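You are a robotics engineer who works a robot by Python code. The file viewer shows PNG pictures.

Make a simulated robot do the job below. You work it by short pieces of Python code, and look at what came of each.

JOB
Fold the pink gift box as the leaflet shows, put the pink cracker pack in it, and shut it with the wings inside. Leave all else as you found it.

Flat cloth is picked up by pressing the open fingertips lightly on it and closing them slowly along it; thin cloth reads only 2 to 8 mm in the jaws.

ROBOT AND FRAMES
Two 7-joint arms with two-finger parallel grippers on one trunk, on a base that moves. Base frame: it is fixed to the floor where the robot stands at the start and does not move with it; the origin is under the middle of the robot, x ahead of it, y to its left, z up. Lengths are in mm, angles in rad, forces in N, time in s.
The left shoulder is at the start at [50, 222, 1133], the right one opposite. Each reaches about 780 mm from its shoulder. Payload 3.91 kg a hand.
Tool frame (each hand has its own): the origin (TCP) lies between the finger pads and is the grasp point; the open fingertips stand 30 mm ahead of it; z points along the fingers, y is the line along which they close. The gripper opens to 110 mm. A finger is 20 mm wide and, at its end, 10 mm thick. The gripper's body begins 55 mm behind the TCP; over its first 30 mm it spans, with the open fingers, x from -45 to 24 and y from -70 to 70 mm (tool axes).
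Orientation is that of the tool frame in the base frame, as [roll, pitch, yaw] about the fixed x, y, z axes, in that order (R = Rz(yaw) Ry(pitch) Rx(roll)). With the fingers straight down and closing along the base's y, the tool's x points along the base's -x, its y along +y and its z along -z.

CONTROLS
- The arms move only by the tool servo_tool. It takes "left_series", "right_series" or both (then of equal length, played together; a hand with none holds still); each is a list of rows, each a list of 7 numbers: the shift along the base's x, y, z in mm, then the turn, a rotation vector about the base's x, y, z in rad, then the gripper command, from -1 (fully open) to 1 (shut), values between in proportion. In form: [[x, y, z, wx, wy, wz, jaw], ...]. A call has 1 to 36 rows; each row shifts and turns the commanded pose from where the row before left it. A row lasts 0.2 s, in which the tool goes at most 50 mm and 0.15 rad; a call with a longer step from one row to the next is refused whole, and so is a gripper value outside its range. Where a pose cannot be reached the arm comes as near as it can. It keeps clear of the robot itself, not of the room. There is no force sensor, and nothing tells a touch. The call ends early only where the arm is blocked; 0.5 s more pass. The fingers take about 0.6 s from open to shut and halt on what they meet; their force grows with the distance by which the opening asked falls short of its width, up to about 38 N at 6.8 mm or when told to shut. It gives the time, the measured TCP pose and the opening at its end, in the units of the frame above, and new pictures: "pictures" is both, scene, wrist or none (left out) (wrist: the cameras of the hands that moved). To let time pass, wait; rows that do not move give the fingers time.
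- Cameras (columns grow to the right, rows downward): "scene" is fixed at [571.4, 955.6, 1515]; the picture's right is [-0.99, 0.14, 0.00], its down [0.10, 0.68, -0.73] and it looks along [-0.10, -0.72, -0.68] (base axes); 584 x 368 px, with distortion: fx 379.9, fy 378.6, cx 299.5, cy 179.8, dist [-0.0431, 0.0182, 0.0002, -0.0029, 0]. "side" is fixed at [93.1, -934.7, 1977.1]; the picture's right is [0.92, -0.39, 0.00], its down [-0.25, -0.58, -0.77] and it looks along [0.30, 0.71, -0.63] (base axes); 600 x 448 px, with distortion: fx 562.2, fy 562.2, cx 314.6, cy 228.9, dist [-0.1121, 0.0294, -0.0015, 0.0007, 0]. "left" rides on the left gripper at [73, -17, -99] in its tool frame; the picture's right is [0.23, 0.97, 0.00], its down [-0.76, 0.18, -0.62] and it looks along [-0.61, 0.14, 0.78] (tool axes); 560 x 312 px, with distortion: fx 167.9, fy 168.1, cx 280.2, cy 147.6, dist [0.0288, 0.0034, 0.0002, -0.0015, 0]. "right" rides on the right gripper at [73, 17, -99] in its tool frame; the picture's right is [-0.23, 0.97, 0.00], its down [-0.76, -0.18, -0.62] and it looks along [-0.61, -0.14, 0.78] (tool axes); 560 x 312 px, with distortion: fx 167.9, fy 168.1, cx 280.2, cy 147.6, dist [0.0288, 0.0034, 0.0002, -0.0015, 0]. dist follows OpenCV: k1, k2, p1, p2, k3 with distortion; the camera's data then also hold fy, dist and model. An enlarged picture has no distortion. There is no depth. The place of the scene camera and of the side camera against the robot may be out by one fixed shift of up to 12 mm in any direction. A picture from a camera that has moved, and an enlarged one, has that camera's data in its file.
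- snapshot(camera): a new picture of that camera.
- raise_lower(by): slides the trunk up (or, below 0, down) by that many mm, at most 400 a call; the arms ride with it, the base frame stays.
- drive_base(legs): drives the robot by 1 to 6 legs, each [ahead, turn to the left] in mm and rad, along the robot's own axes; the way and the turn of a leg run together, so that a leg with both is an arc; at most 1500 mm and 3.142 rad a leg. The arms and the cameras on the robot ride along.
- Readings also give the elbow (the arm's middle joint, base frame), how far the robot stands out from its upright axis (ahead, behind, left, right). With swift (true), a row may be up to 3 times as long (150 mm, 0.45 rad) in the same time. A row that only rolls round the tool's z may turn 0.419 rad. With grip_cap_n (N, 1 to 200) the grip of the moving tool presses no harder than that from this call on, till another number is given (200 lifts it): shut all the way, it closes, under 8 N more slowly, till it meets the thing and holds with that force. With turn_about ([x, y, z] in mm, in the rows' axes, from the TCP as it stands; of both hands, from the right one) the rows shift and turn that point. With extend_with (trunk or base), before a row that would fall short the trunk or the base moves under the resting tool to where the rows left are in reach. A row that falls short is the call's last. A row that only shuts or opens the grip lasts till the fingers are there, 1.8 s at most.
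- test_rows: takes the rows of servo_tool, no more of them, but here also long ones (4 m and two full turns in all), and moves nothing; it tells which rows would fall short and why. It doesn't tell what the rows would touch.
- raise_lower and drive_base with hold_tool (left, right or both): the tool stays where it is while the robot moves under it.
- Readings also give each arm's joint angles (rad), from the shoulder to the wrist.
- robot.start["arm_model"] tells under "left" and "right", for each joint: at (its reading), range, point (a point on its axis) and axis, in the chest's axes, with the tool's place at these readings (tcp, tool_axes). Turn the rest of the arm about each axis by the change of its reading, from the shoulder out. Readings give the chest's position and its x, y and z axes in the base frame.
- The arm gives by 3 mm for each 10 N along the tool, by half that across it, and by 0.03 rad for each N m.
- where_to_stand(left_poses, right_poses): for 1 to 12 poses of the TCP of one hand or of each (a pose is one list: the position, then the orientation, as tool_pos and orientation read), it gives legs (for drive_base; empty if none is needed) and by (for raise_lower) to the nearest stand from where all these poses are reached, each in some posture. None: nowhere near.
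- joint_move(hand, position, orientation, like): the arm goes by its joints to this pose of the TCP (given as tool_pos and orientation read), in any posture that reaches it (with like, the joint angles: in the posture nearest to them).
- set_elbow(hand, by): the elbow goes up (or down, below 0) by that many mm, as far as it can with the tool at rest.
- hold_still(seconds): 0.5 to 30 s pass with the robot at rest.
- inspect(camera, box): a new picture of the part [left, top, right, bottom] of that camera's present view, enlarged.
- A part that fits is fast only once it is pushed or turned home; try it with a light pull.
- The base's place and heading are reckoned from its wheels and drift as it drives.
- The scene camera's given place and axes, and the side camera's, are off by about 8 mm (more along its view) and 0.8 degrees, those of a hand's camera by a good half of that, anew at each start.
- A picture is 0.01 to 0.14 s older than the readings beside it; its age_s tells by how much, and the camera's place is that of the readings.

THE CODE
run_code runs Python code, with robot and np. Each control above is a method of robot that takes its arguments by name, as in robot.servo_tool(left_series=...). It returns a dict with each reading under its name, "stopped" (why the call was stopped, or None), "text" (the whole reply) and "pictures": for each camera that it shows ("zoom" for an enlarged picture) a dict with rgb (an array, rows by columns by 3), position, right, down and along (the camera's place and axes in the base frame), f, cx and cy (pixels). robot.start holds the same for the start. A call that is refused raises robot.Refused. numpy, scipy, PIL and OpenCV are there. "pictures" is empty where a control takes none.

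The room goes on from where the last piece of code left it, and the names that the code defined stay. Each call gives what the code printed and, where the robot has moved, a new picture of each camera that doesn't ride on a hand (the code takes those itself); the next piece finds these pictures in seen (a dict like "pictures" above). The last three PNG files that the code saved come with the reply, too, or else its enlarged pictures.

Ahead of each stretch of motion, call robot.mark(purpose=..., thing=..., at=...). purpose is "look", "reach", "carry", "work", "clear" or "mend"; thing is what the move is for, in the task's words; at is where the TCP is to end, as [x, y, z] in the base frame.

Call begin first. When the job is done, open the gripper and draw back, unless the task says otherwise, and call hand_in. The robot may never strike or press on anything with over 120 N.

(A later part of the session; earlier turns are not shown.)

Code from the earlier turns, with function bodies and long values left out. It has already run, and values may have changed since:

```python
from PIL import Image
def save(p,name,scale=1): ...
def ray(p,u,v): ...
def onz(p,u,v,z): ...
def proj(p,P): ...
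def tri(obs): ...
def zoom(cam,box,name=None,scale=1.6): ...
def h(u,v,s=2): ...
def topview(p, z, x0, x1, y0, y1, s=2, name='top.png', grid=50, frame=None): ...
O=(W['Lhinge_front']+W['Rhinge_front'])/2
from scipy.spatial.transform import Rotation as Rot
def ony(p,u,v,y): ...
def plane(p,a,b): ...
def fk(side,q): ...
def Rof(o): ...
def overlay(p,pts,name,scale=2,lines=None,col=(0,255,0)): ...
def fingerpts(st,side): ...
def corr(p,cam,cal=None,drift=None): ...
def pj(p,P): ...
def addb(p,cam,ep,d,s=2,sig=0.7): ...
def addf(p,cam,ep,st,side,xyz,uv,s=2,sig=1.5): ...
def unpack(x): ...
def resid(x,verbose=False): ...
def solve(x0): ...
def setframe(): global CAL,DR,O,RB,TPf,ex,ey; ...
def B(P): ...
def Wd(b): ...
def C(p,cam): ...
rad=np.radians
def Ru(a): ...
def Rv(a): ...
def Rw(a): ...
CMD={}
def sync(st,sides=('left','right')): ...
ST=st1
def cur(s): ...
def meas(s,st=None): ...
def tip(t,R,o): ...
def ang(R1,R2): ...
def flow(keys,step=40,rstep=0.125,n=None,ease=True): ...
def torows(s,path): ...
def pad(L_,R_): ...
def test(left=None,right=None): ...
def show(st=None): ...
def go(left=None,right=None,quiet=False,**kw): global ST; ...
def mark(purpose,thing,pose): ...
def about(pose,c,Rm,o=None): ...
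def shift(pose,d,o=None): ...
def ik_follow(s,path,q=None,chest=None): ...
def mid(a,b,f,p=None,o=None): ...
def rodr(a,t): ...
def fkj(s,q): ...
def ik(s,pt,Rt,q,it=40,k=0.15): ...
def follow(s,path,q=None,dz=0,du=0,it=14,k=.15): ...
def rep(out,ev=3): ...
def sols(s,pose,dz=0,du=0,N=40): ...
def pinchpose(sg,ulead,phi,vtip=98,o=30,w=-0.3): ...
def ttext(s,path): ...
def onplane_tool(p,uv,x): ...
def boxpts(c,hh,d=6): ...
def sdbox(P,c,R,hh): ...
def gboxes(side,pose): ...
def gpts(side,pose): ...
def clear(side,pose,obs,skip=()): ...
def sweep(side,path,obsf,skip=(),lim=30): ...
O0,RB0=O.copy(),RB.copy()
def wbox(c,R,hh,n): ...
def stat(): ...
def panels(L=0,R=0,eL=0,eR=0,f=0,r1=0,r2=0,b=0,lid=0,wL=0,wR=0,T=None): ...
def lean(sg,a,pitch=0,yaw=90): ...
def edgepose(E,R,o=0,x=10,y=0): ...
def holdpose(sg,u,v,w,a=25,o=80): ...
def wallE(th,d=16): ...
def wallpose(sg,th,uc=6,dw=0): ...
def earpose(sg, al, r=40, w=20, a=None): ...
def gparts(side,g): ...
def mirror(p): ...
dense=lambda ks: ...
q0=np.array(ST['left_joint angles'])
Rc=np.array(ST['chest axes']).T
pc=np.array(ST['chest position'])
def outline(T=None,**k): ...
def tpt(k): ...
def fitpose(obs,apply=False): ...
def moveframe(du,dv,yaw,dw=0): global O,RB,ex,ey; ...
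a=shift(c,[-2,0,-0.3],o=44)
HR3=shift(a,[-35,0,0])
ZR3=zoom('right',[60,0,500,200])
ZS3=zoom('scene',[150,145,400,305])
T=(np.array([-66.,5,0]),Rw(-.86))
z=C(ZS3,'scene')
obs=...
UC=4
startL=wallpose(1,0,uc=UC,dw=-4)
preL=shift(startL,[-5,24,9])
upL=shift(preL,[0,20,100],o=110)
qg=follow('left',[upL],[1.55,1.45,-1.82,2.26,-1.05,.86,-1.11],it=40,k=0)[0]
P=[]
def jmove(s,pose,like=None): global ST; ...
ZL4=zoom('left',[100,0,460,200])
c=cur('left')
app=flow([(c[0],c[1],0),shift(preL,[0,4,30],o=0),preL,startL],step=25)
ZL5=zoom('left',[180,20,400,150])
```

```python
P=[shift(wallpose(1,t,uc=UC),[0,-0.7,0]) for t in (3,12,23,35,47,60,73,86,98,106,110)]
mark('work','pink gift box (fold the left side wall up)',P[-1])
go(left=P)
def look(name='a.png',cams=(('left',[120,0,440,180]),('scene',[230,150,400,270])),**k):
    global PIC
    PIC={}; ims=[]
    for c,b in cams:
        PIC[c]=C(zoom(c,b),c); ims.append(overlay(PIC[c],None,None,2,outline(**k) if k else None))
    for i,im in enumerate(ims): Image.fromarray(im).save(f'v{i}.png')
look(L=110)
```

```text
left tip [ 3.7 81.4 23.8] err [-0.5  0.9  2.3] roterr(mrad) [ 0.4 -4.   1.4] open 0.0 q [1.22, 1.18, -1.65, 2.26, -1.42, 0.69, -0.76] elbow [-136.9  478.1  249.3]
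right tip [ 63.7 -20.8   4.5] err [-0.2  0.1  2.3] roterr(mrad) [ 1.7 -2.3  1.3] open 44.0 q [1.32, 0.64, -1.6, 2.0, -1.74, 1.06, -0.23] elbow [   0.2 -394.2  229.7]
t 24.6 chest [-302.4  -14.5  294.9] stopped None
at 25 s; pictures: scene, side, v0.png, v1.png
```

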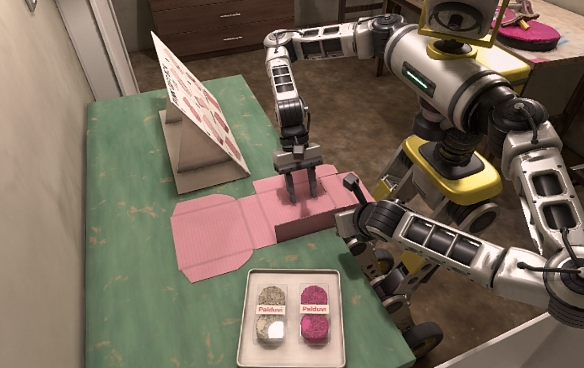

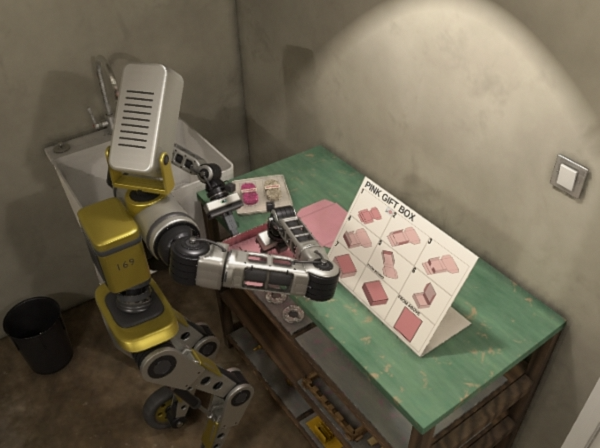

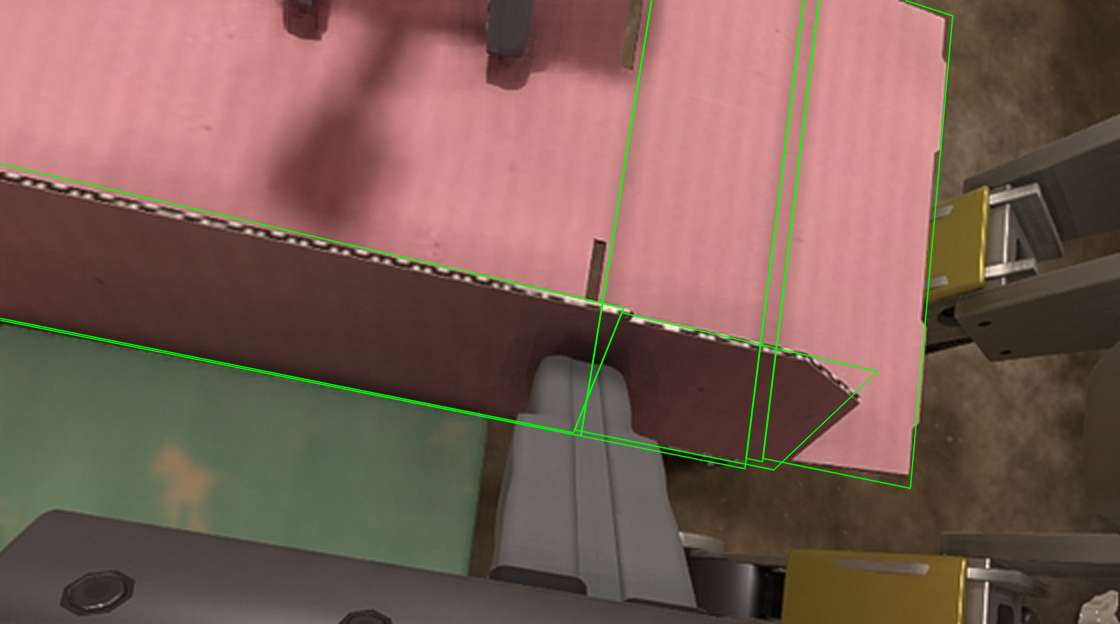

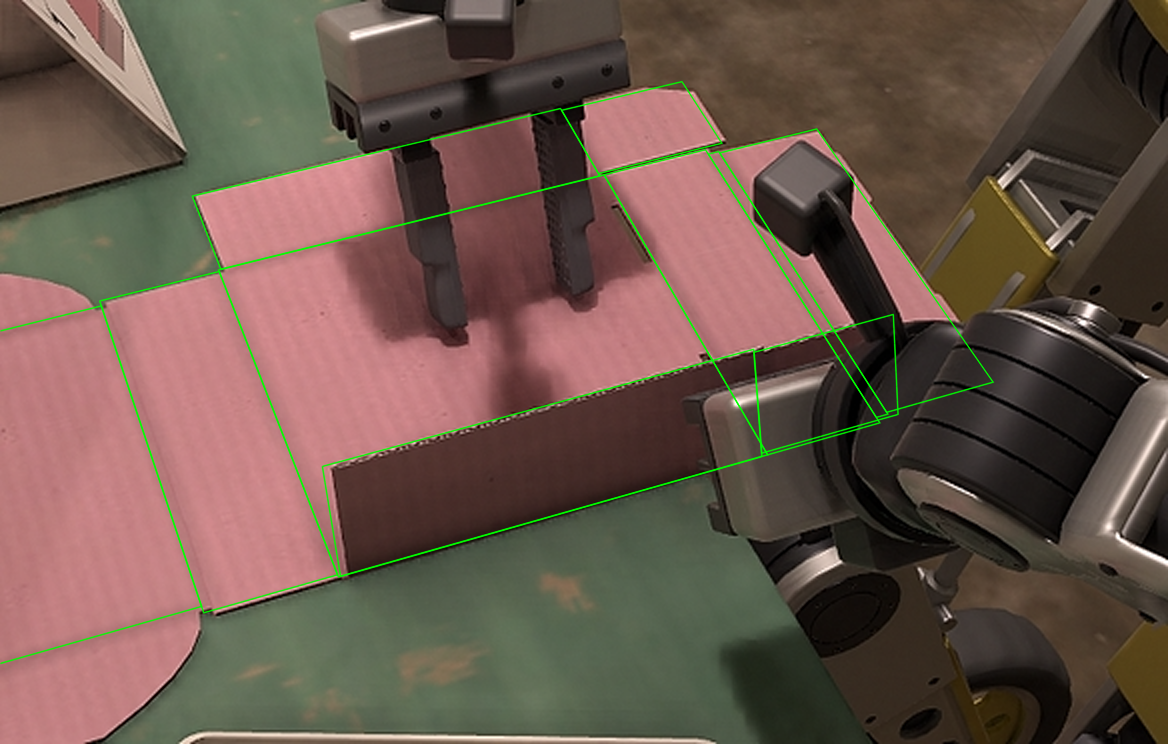

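```python
P=[wallpose(1,t,uc=UC) for t in (95,72)]
mark('clear','pink gift box (let the left side wall spring back)',P[-1])
go(left=P)
look(L=90)
```

```text
left tip [  4.  102.1  22.1] err [-0.   0.8  0.6] roterr(mrad) [-3.6 -2.5 -2. ] open 0.0 q [1.2, 1.24, -1.64, 2.25, -1.34, 0.7, -0.88] elbow [-154.8  485.3  255.3]
right tip [ 63.9 -20.7   4.5] err [-0.1  0.2  2.3] roterr(mrad) [ 1.7 -2.3  1.3] open 44.0 q [1.32, 0.64, -1.6, 2.0, -1.74, 1.06, -0.23] elbow [   0.2 -394.2  229.7]
t 25.4 chest [-302.4  -14.6  294.9] stopped None
at 25 s; pictures: scene, side, v0.png, v1.png
```

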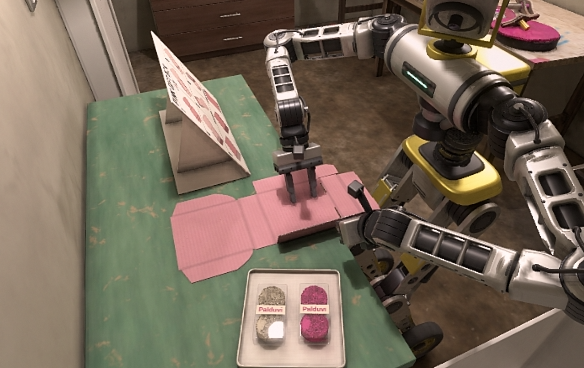

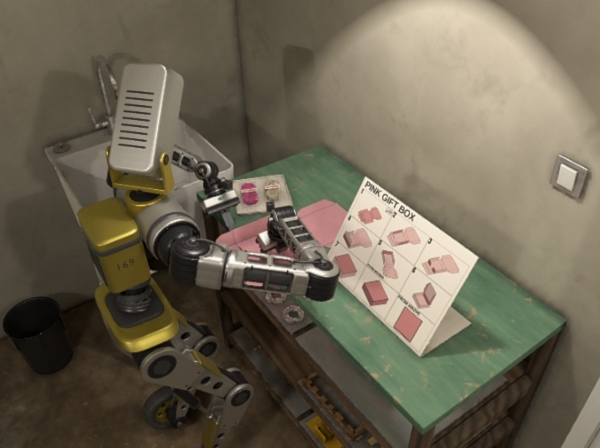

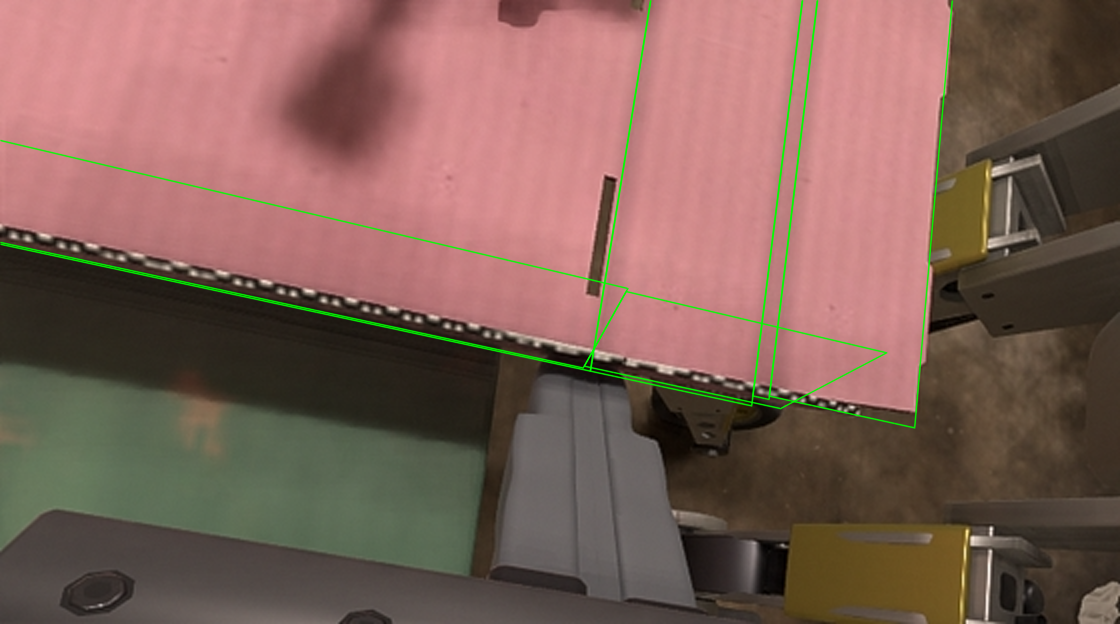

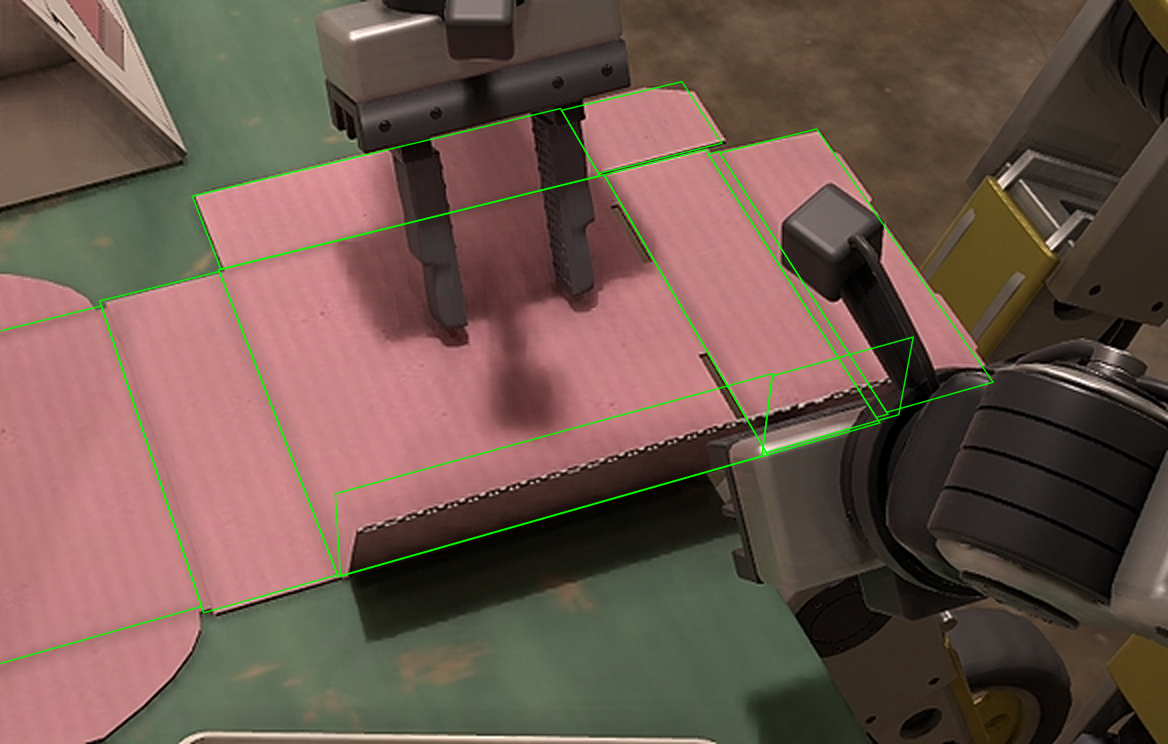

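```python
P=[wallpose(1,t,uc=UC) for t in (55,40)]
mark('clear','pink gift box (let the left side wall spring back)',P[-1])
go(left=P)
look(L=55)
```

```text
left tip [  4.1 115.6  11.1] err [-0.  -0.6  0.5] roterr(mrad) [-3.6 -3.2  0.7] open 0.0 q [1.17, 1.28, -1.64, 2.22, -1.29, 0.7, -0.98] elbow [-163.7  487.9  251.5]
right tip [ 63.8 -20.7   4.5] err [-0.2  0.2  2.3] roterr(mrad) [ 1.7 -2.3  1.3] open 44.0 q [1.32, 0.64, -1.6, 2.0, -1.74, 1.06, -0.23] elbow [   0.2 -394.2  229.7]
t 26.2 chest [-302.4  -14.7  294.9] stopped None
at 26 s; pictures: scene, side, v0.png, v1.png
```

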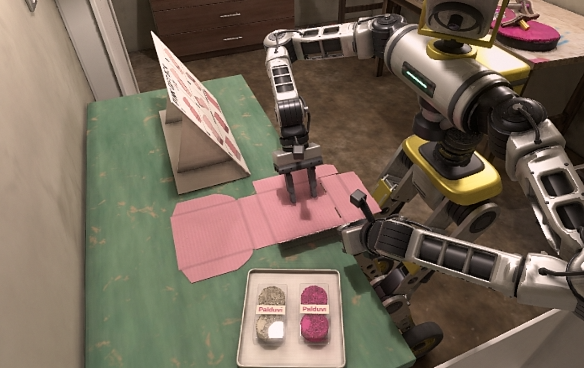

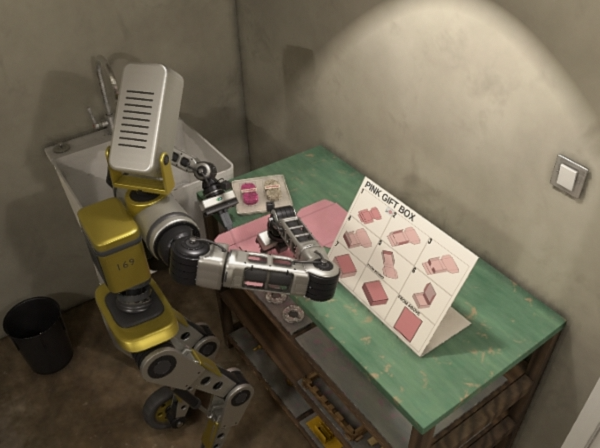

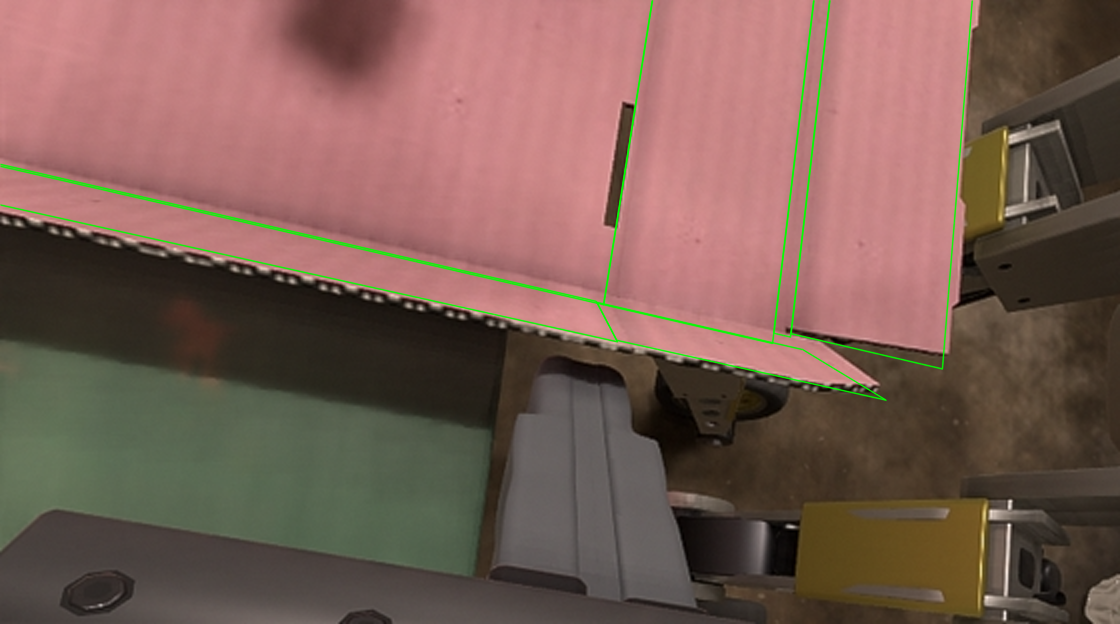

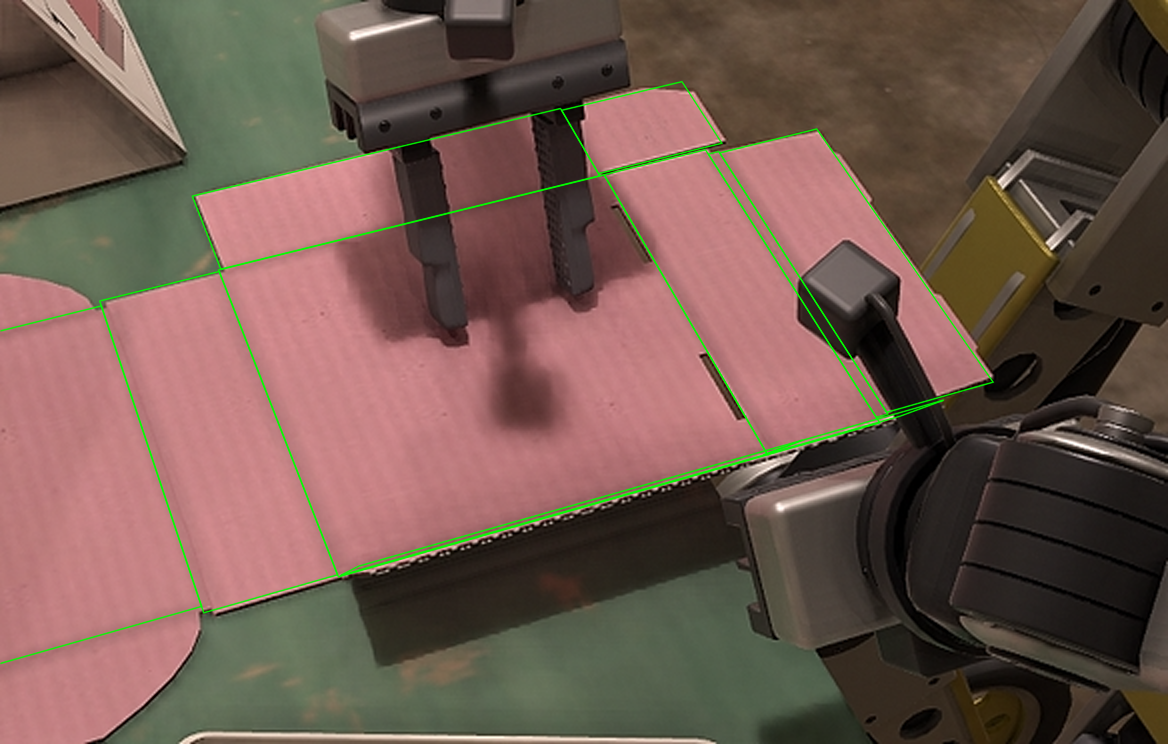

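```python
def wallpose2(sg,th,uc,r=32):
    if th<=100: return shift(wallpose(sg,th,uc),[0,-0.7*sg,0])
    a=np.interp(th,[100,125,150,175],[45,40,26,10]); t=rad(th)
    v,w=np.array([83.3,-.75])+r*np.array([np.cos(t),np.sin(t)])+.75*np.array([np.sin(t),-np.cos(t)])
    return edgepose([uc,sg*v,w],lean(sg,a))
ths=[60,85,105,120,132,143,152]
P=[wallpose2(1,t,UC) for t in ths]
sweep('left',P,lambda i:stat()+panels(L=ths[i])+gboxes('right',cur('right')))
back=[wallpose2(1,t,UC) for t in (140,122,100,80,68)]
print(ttext('left',P+back))
mark('work','pink gift box (overfold the left side wall so it stays up)',P[-1])
go(left=P)
look(L=152)
```

```text
left {'table': (12.4, 'l.tip', 'table', 6), 'base': (6.6, 'l.tip', 'base', 6), 'wallL': (-0.7, 'l.tip', 'wallL', 1), 'earL': (-0.7, 'l.tip', 'earL', 1), 'outer': (6.6, 'l.tip', 'outer', 6), 'r': (19.8, 'l.cam', 'r.cam', 6)}
every row is in reach
left tip [ 3.6 65.4 14.1] err [-0.6  1.   3.3] roterr(mrad) [-0.6 -5.1  3.8] open 0.0 q [1.38, 0.91, -1.7, 2.3, -1.76, 1.02, -0.2] elbow [-66.2 438.8 253.4]
right tip [ 63.9 -20.6   4.5] err [-0.   0.3  2.3] roterr(mrad) [ 1.7 -3.2  0.9] open 44.0 q [1.32, 0.64, -1.6, 2.0, -1.74, 1.06, -0.23] elbow [   0.2 -394.2  229.7]
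t 28.1 chest [-302.7  -14.4  294.9] stopped None
at 29 s; pictures: scene, side, v0.png, v1.png
```

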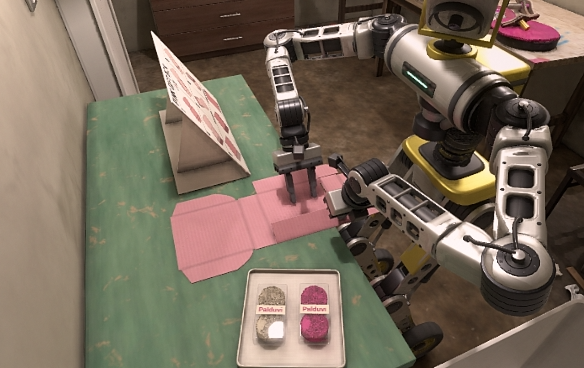

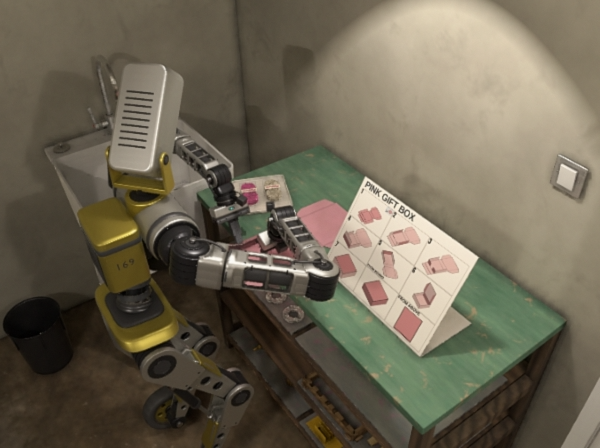

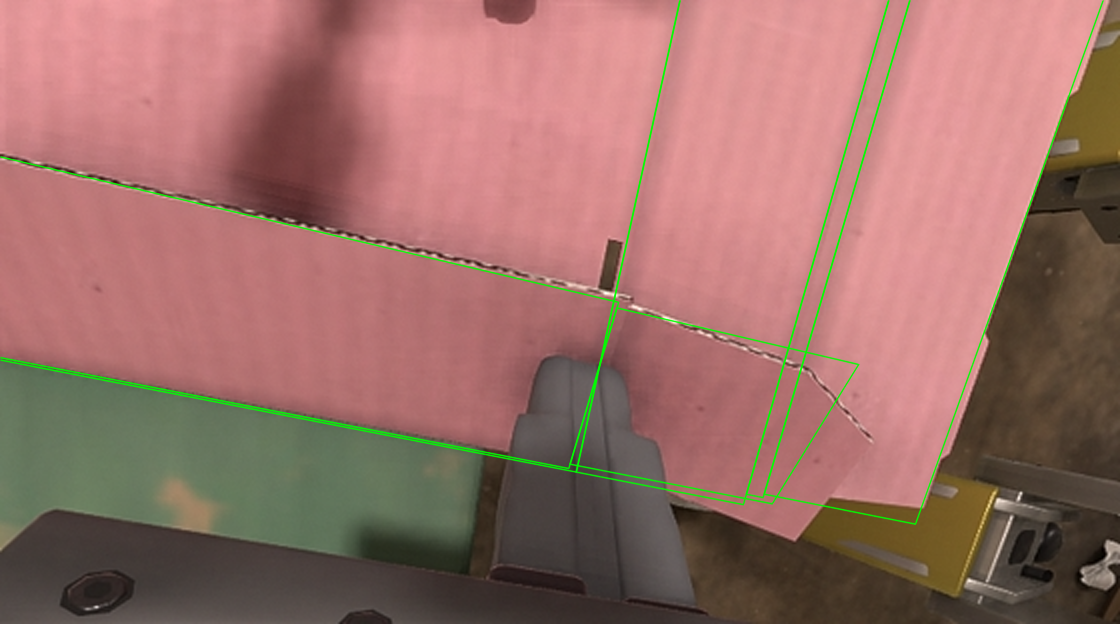

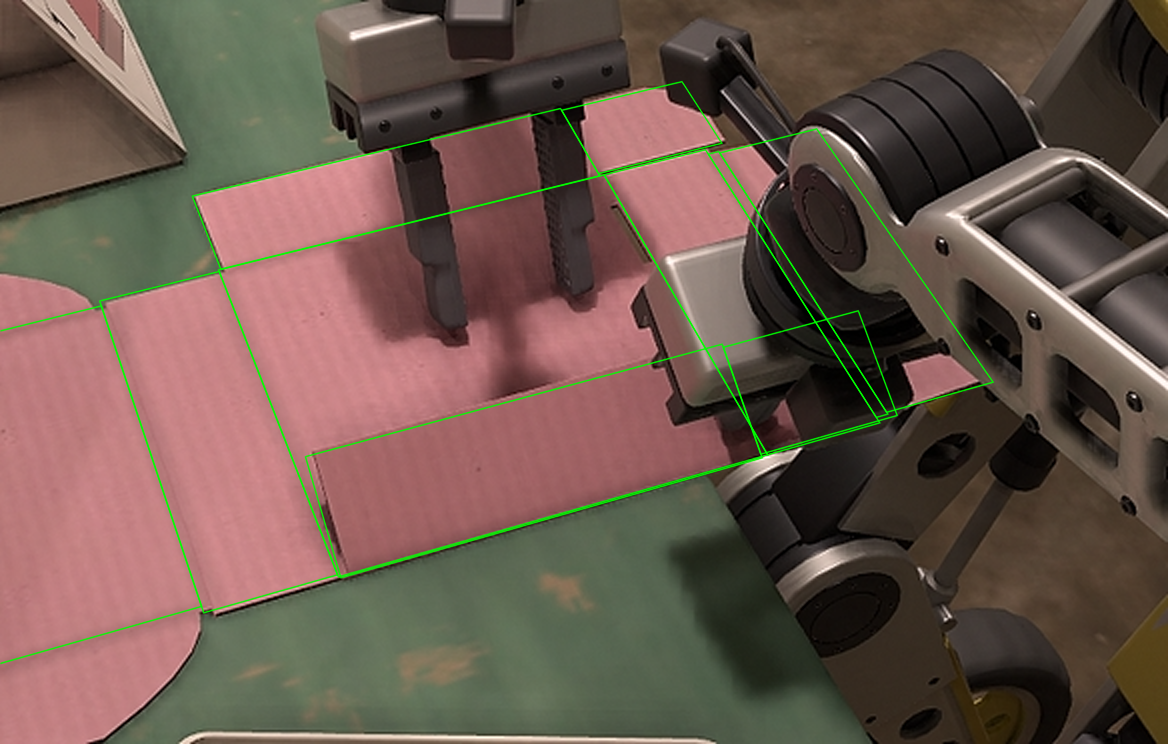

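```python
mark('clear','pink gift box (let the left side wall come upright)',back[-1])
go(left=back)
look(L=90)
```

```text
Traceback (most recent call last):
  File "code35", line 3, in <module>
    go(left=back)
    ~~^^^^^^^^^^^
  File "code16", line 60, in go
    ST=robot.servo_tool(**k)
Refused: row 2 steps farther than a row can; nothing moved
at 29 s; pictures: scene, side
```

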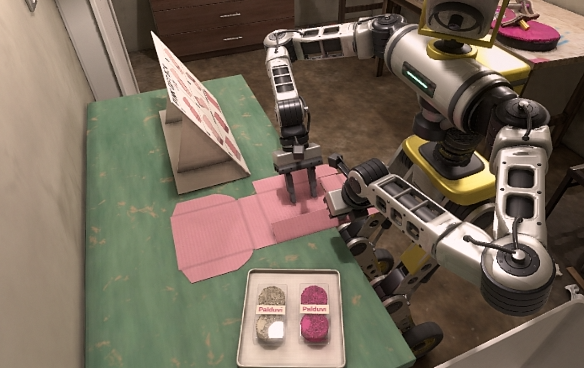

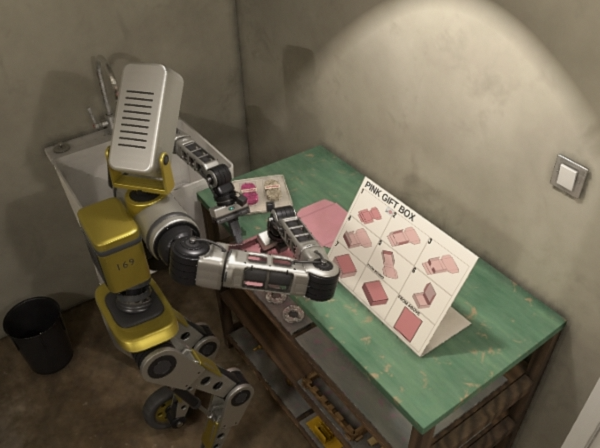

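```python
def fine(s,path):
    out=[]; a=cur(s)
    for b in path:
        n=int(np.ceil(max(np.linalg.norm(b[0]-a[0])/49.5,ang(a[1],b[1])/.148,1e-6)))
        out+=[mid(a,b,(i+1)/n) for i in range(n)]; a=b
    return out
back=[wallpose2(1,t,UC) for t in (140,127,105,85,66)]
go(left=fine('left',back))
look(L=90)
```

```text
left tip [  1.9 102.6  21.4] err [-2.2 -1.   1.1] roterr(mrad) [-2.6 -5.4  0.8] open 0.0 q [1.19, 1.25, -1.63, 2.25, -1.34, 0.71, -0.88] elbow [-156.8  486.7  254.4]
right tip [ 63.9 -20.6   4.5] err [-0.   0.3  2.3] roterr(mrad) [ 3.7 -1.4  0.8] open 44.0 q [1.32, 0.64, -1.6, 2.0, -1.74, 1.06, -0.23] elbow [   0.2 -394.2  229.7]
t 30.1 chest [-302.4  -14.7  294.9] stopped None
at 30 s; pictures: scene, side, v0.png, v1.png
```

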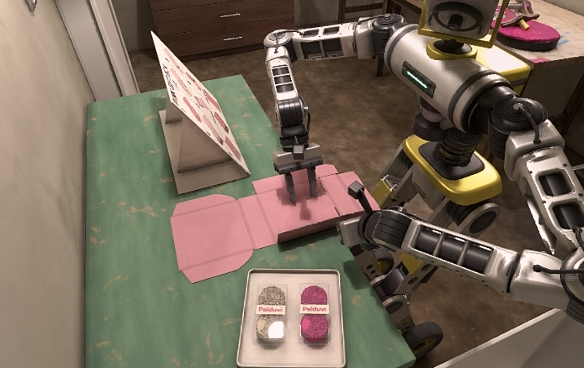

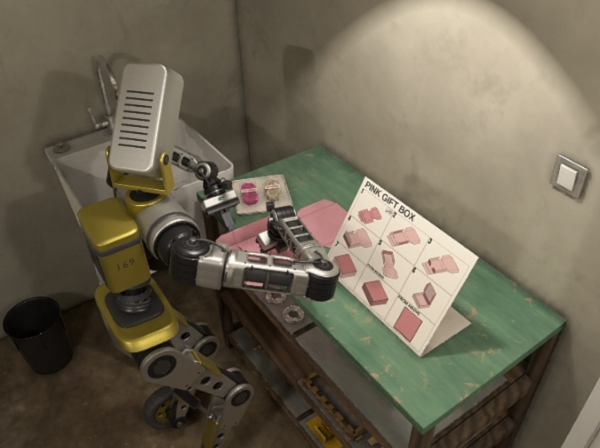

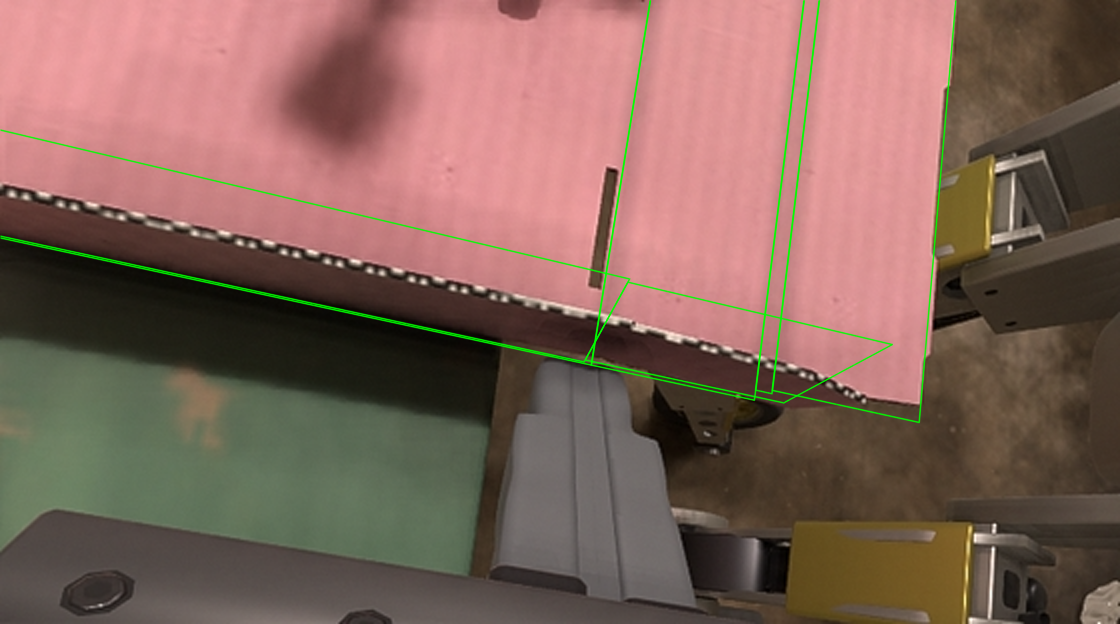

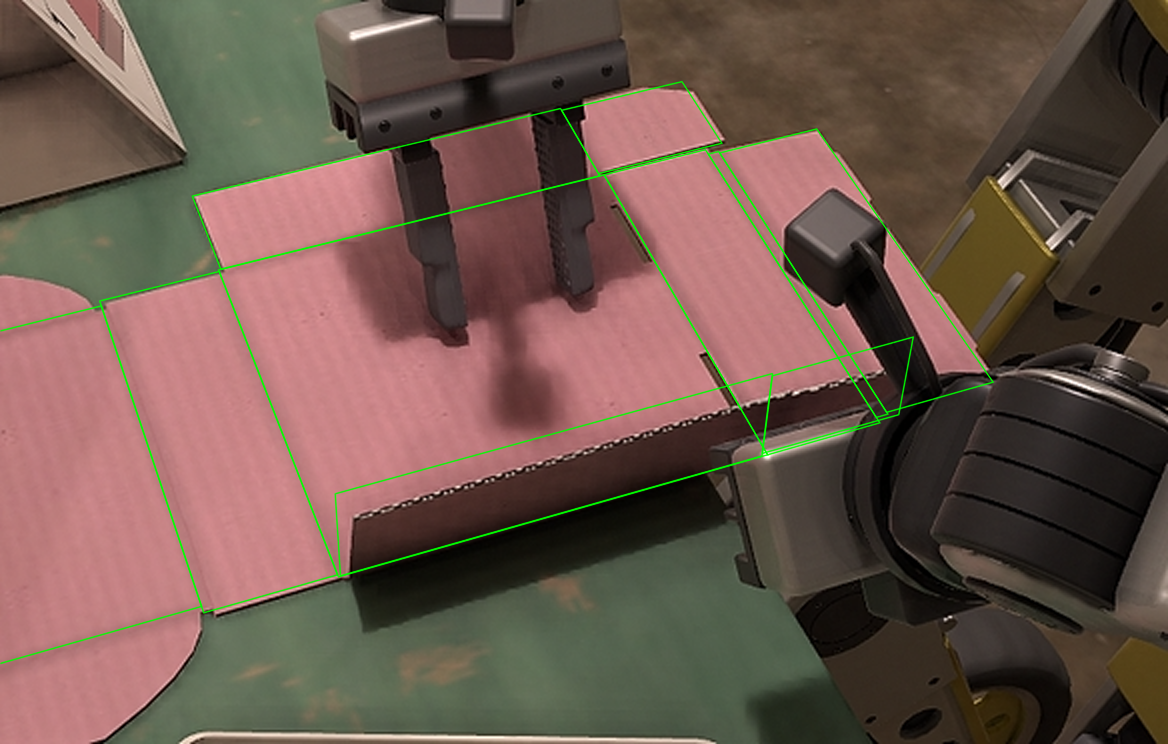

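```python
def wallpose3(sg,th,uc,r=36,a=None):
    a=a if a is not None else np.interp(th,[95,130,176],[45,32,6]); t=rad(th)
    v,w=np.array([83.3,-.75])+r*np.array([np.cos(t),np.sin(t)])+1.2*np.array([np.sin(t),-np.cos(t)])
    return edgepose([uc,sg*v,w],lean(sg,a))
ths=[78,95,113,130,143,156,167,175]
P=[wallpose3(1,t,np.interp(t,[78,95],[8,12])) for t in ths]; P[-1]=shift(P[-1],[0,0,-1.5])
c=cur('right'); Ec=c[0]+c[1]@[-10,0,30]
PRr=[about(c,Ec,Ru(a)) for a in (3,8,13,18,20,20,20,20)]
sweep('left',P,lambda i:stat()+panels(L=ths[i])+gboxes('right',PRr[i])); sweep('right',PRr,stat()+panels())
back=[wallpose3(1,t,12) for t in (165,152,139,125,108,92,76)]
print(len(fine('left',P)),ttext('left',P+back),ttext('right',PRr))
mark('work','pink gift box (press the left side wall flat so it stays upright)',P[-1])
go(left=fine('left',P),right=PRr)
look(L=175)
```

```text
left {'table': (2.2, 'l.tip', 'table', 7), 'base': (-0.2, 'l.tip', 'base', 7), 'wallL': (-0.4, 'l.tip', 'wallL', 7), 'earL': (-0.2, 'l.tip', 'earL', 0), 'outer': (4.0, 'l.tip', 'outer', 7), 'r': (15.0, 'l.cam', 'r.cam', 7)}
right {'table': (-0.5, 'r.tip', 'table', 4), 'base': (-0.6, 'r.tip', 'base', 0)}
8 every row is in reach every row is in reach
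left tip [12.4 58.1  7.3] err [0.3 0.7 6.4] roterr(mrad) [ 0.6 -4.6 -1. ] open 0.0 q [1.51, 0.61, -1.77, 2.19, -1.76, 1.3, 0.01] elbow [ -2.8 368.7 275.6]
right tip [ 63.8 -22.9   5.9] err [-0.1 -0.1  0.9] roterr(mrad) [ 5.8 -1.4  1.2] open 44.0 q [1.12, 0.84, -1.52, 2.01, -1.56, 0.74, -0.59] elbow [ -48.  -439.7  203.6]
t 32.2 chest [-302.6  -14.6  294.5] stopped None
at 33 s; pictures: scene, side, v0.png, v1.png
```

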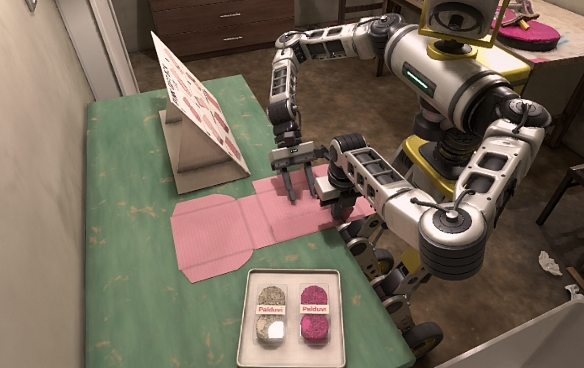

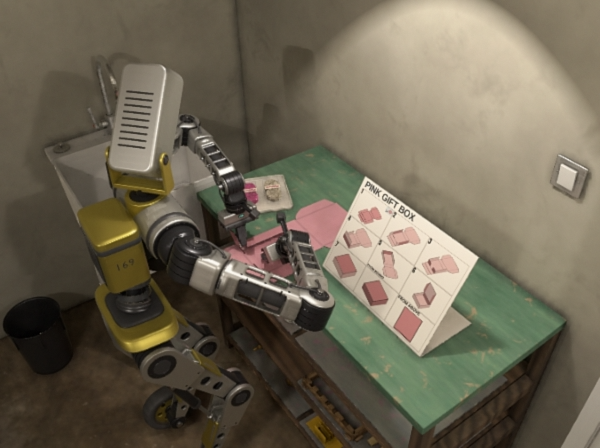

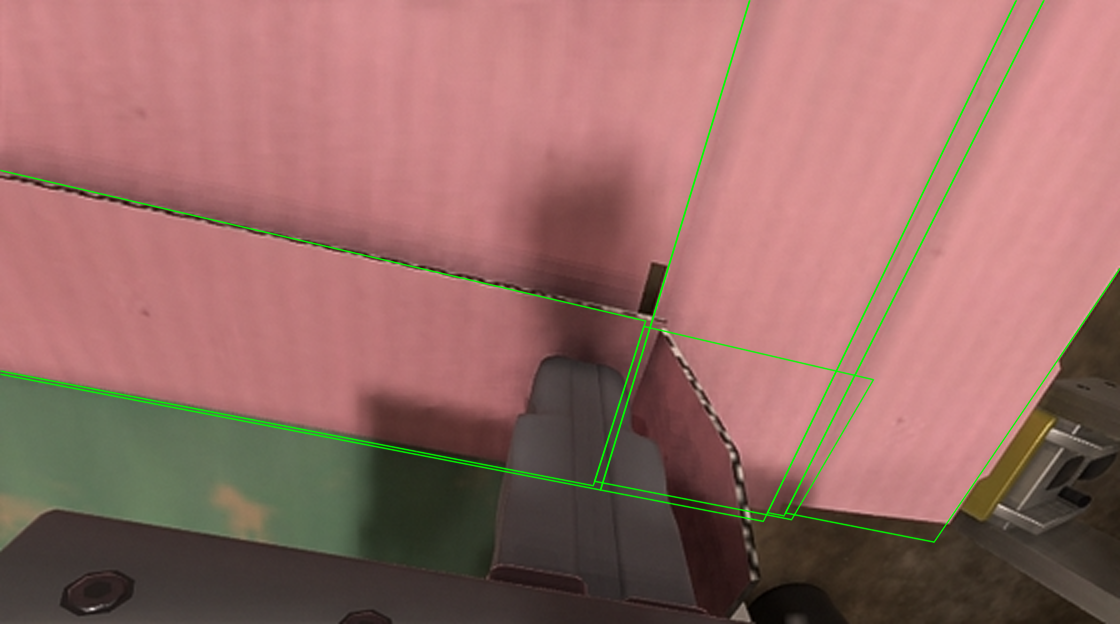

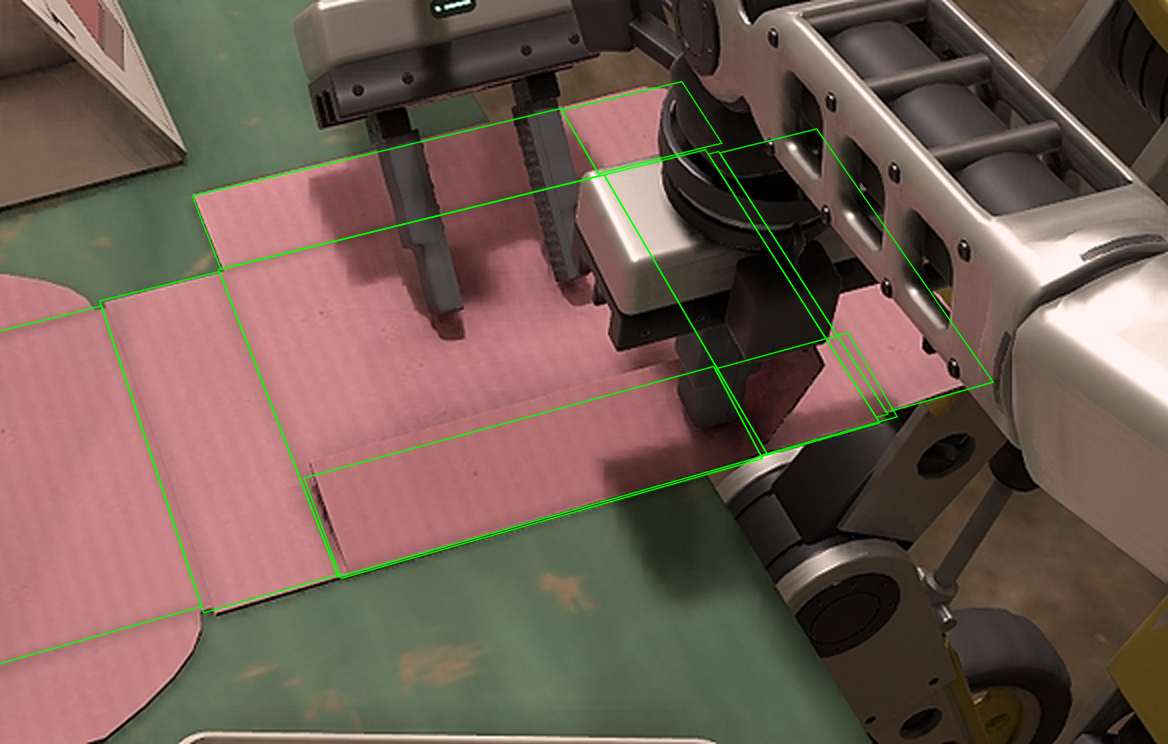

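```python
back=[wallpose3(1,t,14) for t in (165,152,139,125,108,92,74)]
mark('clear','pink gift box (let the left side wall come upright)',back[-1])
go(left=fine('left',back))
look(L=85)
```

```text
left tip [ 13.1 100.5  26.7] err [-1.  -0.9  0.3] roterr(mrad) [ 0.4 -1.8  3.3] open 0.0 q [1.23, 1.23, -1.62, 2.22, -1.31, 0.73, -0.87] elbow [-147.8  486.   253. ]
right tip [ 64.  -22.9   6. ] err [ 0.2 -0.1  0.9] roterr(mrad) [8.6 2.9 2.5] open 44.0 q [1.12, 0.84, -1.52, 2.02, -1.56, 0.74, -0.58] elbow [ -48.  -439.7  203.6]
t 35.1 chest [-302.6  -15.8  294.9] stopped None
at 35 s; pictures: scene, side, v0.png, v1.png
```

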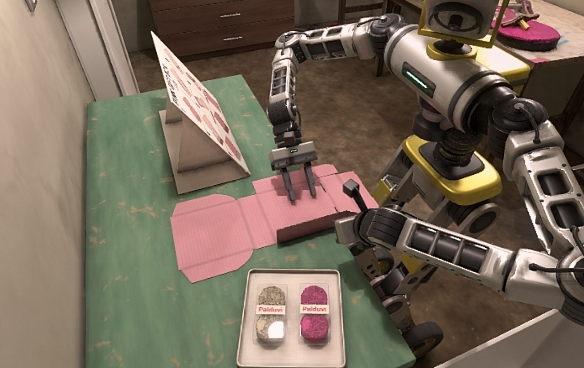

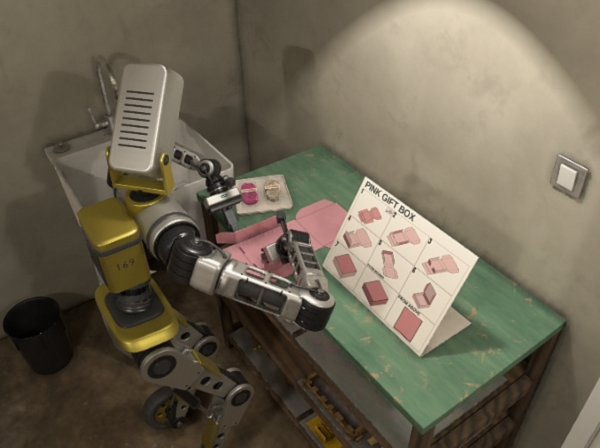

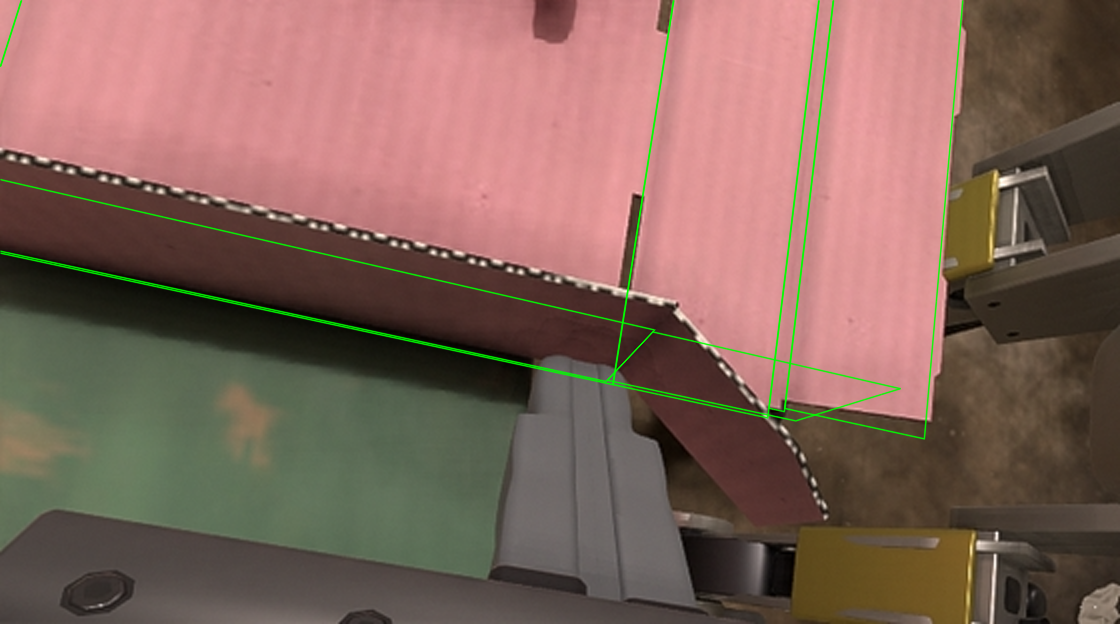

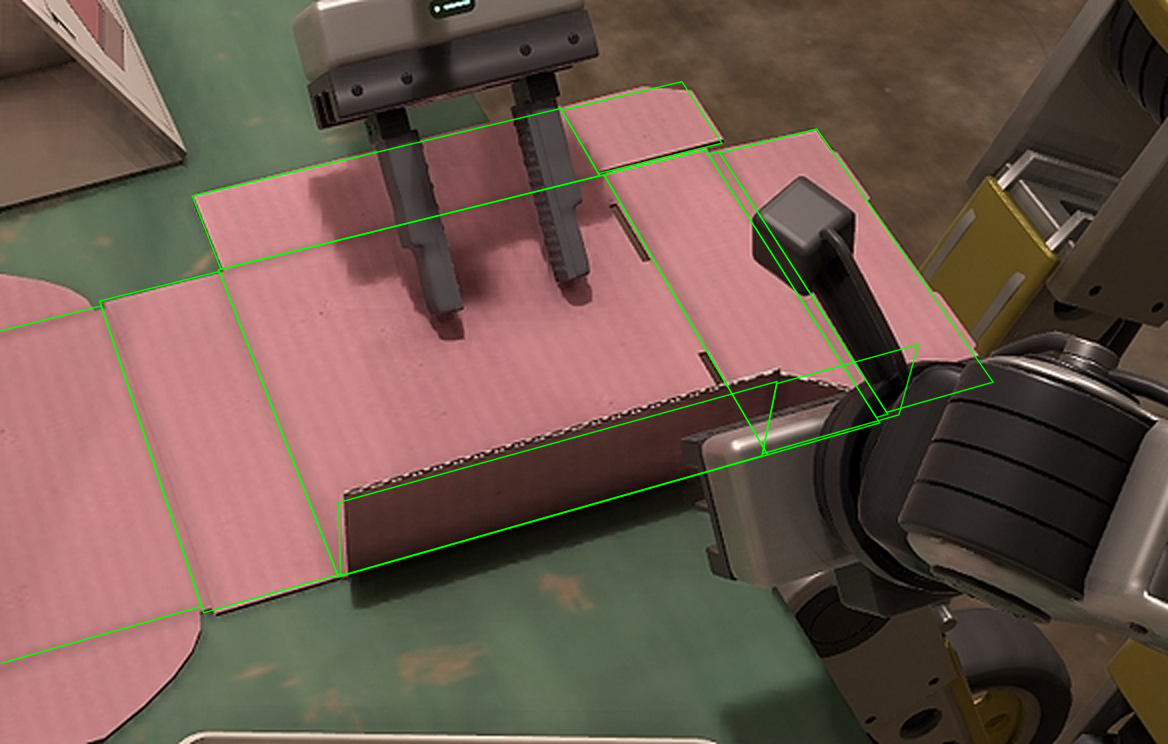

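```python
def onw(cam,uv,w): return B(onz(PIC[cam],*h(*uv),O[2]+w))
def tri2(a,b,ca='left',cb='scene'):
    X,e=tri([(PIC[ca],*h(*a)),(PIC[cb],*h(*b))]); return B(X),e
print('wall top front',tri2((678,302),(779,370)))
print('rear top',onw('scene',(344,492),47),'ear ch',onw('left',(791,440),46),'ear tip',onw('left',(827,518),36),'slot',onw('left',(642,195),0),onw('left',(632,194),0))
fitpose([(PIC['scene'],tpt(k),uv) for k,uv in {'Rwall_rearout':(195,195),'Rhinge_rear':(221,269),'backL':(216,613),'backR':(102,303),'Rhinge_front':(600,174),'H':(348,573)}.items()])
```

```text
wall top front (array([-6.9, 75.8, 37.9]), [0.3, 0.3])
rear top [166.4  84.3  47. ] ear ch [-33.4 104.7  46. ] ear tip [-49.8 117.8  36. ] slot [-1.9 24.4  0. ] [ 1.2 24.9  0. ]
du,dv,yaw(deg) [-2.6, -1.9, 0.86] res 1.4
at 35 s; pictures: none, as the robot has not moved
```

```python
moveframe(-2.6,-1.9,0.86)
def touch(side,pose,panel,n,gap=0):
    "shift pose along n until the fingers just touch the panel"
    c,R,hh,_=panel; P=np.vstack([p for p,nm in gpts(side,pose) if nm[2:] in('tip','finger')]); n=np.array(n,float)
    q=(P-c)@R; nl=R.T@n; k=int(np.argmax(np.abs(nl))); oth=[i for i in range(3) if i!=k]
    m=(np.abs(q[:,oth[0]])<=hh[oth[0]]+.5)&(np.abs(q[:,oth[1]])<=hh[oth[1]]+.5)
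    d=(q[m,k]*np.sign(nl[k])).min()-hh[k]
    return shift(pose,(gap-d)*n/abs(nl[k]))
def getp(name,**k): return [p for p in panels(**k) if p[3]==name][0]
def earpose(sg,al,gap=0,r=40,w=17):
    A=[-40,0,45,90,160]; R=lean(sg,np.interp(al,A,[45,42,26,12,0]),np.interp(al,A,[-2,-6,-5,4,18])); t=rad(al)
    dirv=np.array([-np.cos(t),-sg*np.sin(t),0]); nout=np.array([-np.sin(t),sg*np.cos(t),0])
    p=tip(np.array([.5,sg*84,w])+r*dirv+12*nout,R,0); s='left' if sg>0 else 'right'; S='L' if sg>0 else 'R'
    return touch(s,p,getp('ear'+S,**{S:90,'e'+S:al}),nout,gap)
als=[-38,-20,0,20,40,60,80,100,118,135,150,162]
PE=[earpose(1,a,gap=3 if a==-38 else 0) for a in als]
HRb=shift(cur('right'),[0,0,-1.6])
sweep('left',PE,lambda i:stat()+panels(L=90,eL=als[i])+gboxes('right',HRb))
sweep('left',flow([cur('left'),PE[0]],step=8),stat()+panels(L=90,eL=-38))
for p in PE: print(p[0]+30*p[1][:,2])
print(ttext('left',fine('left',PE)),len(fine('left',PE)))
rep(follow('left',fine('left',PE)),2)
```

```text
left {'table': (15.9, 'l.tip', 'table', 11), 'base': (13.9, 'l.tip', 'base', 11), 'wallL': (12.7, 'l.finger', 'wallL', 11), 'earL': (0.0, 'l.tip', 'earL', 1), 'outer': (11.5, 'l.tip', 'outer', 4), 'rim': (13.3, 'l.tip', 'rim', 4), 'inner': (14.3, 'l.tip', 'inner', 4)}
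left {'table': (20.3, 'l.tip', 'table', 1), 'wallL': (12.6, 'l.tip', 'wallL', 0), 'earL': (3.0, 'l.tip', 'earL', 6)}
[-21.6 120.7  17. ]
[-33.4 107.8  17. ]
[-39.5  92.2  17. ]
[-41.2  81.6  17. ]
[-39.3  69.2  17. ]
[-31.8  56.4  17. ]
[-19.7  46.9  17. ]
[-6.2 42.2 17. ]
[ 5.6 41.4 17. ]
[18.  44.9 17. ]
[28.  51.7 17. ]
[34.5 59.1 17. ]
every row is in reach 12
0 [1.18, 1.35, -1.66, 2.31, -1.31, 0.71, -0.92] err 0.0 elbow [-175.3  499.6  261.2] margin 0.2
2 [1.21, 1.25, -1.68, 2.37, -1.48, 0.74, -0.63] err 0.0 elbow [-147.1  489.4  252.6] margin 0.14
4 [1.33, 0.99, -1.69, 2.41, -1.73, 0.99, -0.17] err 0.0 elbow [-78.4 452.1 250.1] margin 0.1
6 [1.42, 0.7, -1.71, 2.37, -1.88, 1.23, 0.12] err 0.0 elbow [-14.9 391.4 257.1] margin 0.14
8 [1.48, 0.55, -1.74, 2.32, -1.97, 1.38, 0.23] err 0.0 elbow [ 11.2 352.6 266.7] margin 0.19
10 [1.53, 0.49, -1.81, 2.3, -2.05, 1.45, 0.29] err 0.0 elbow [ 19.7 337.5 279.7] margin 0.21
11 [1.56, 0.49, -1.84, 2.3, -2.07, 1.46, 0.31] err 0.0 elbow [ 20.7 336.1 287.1] margin 0.21
at 35 s; pictures: scene, side
```

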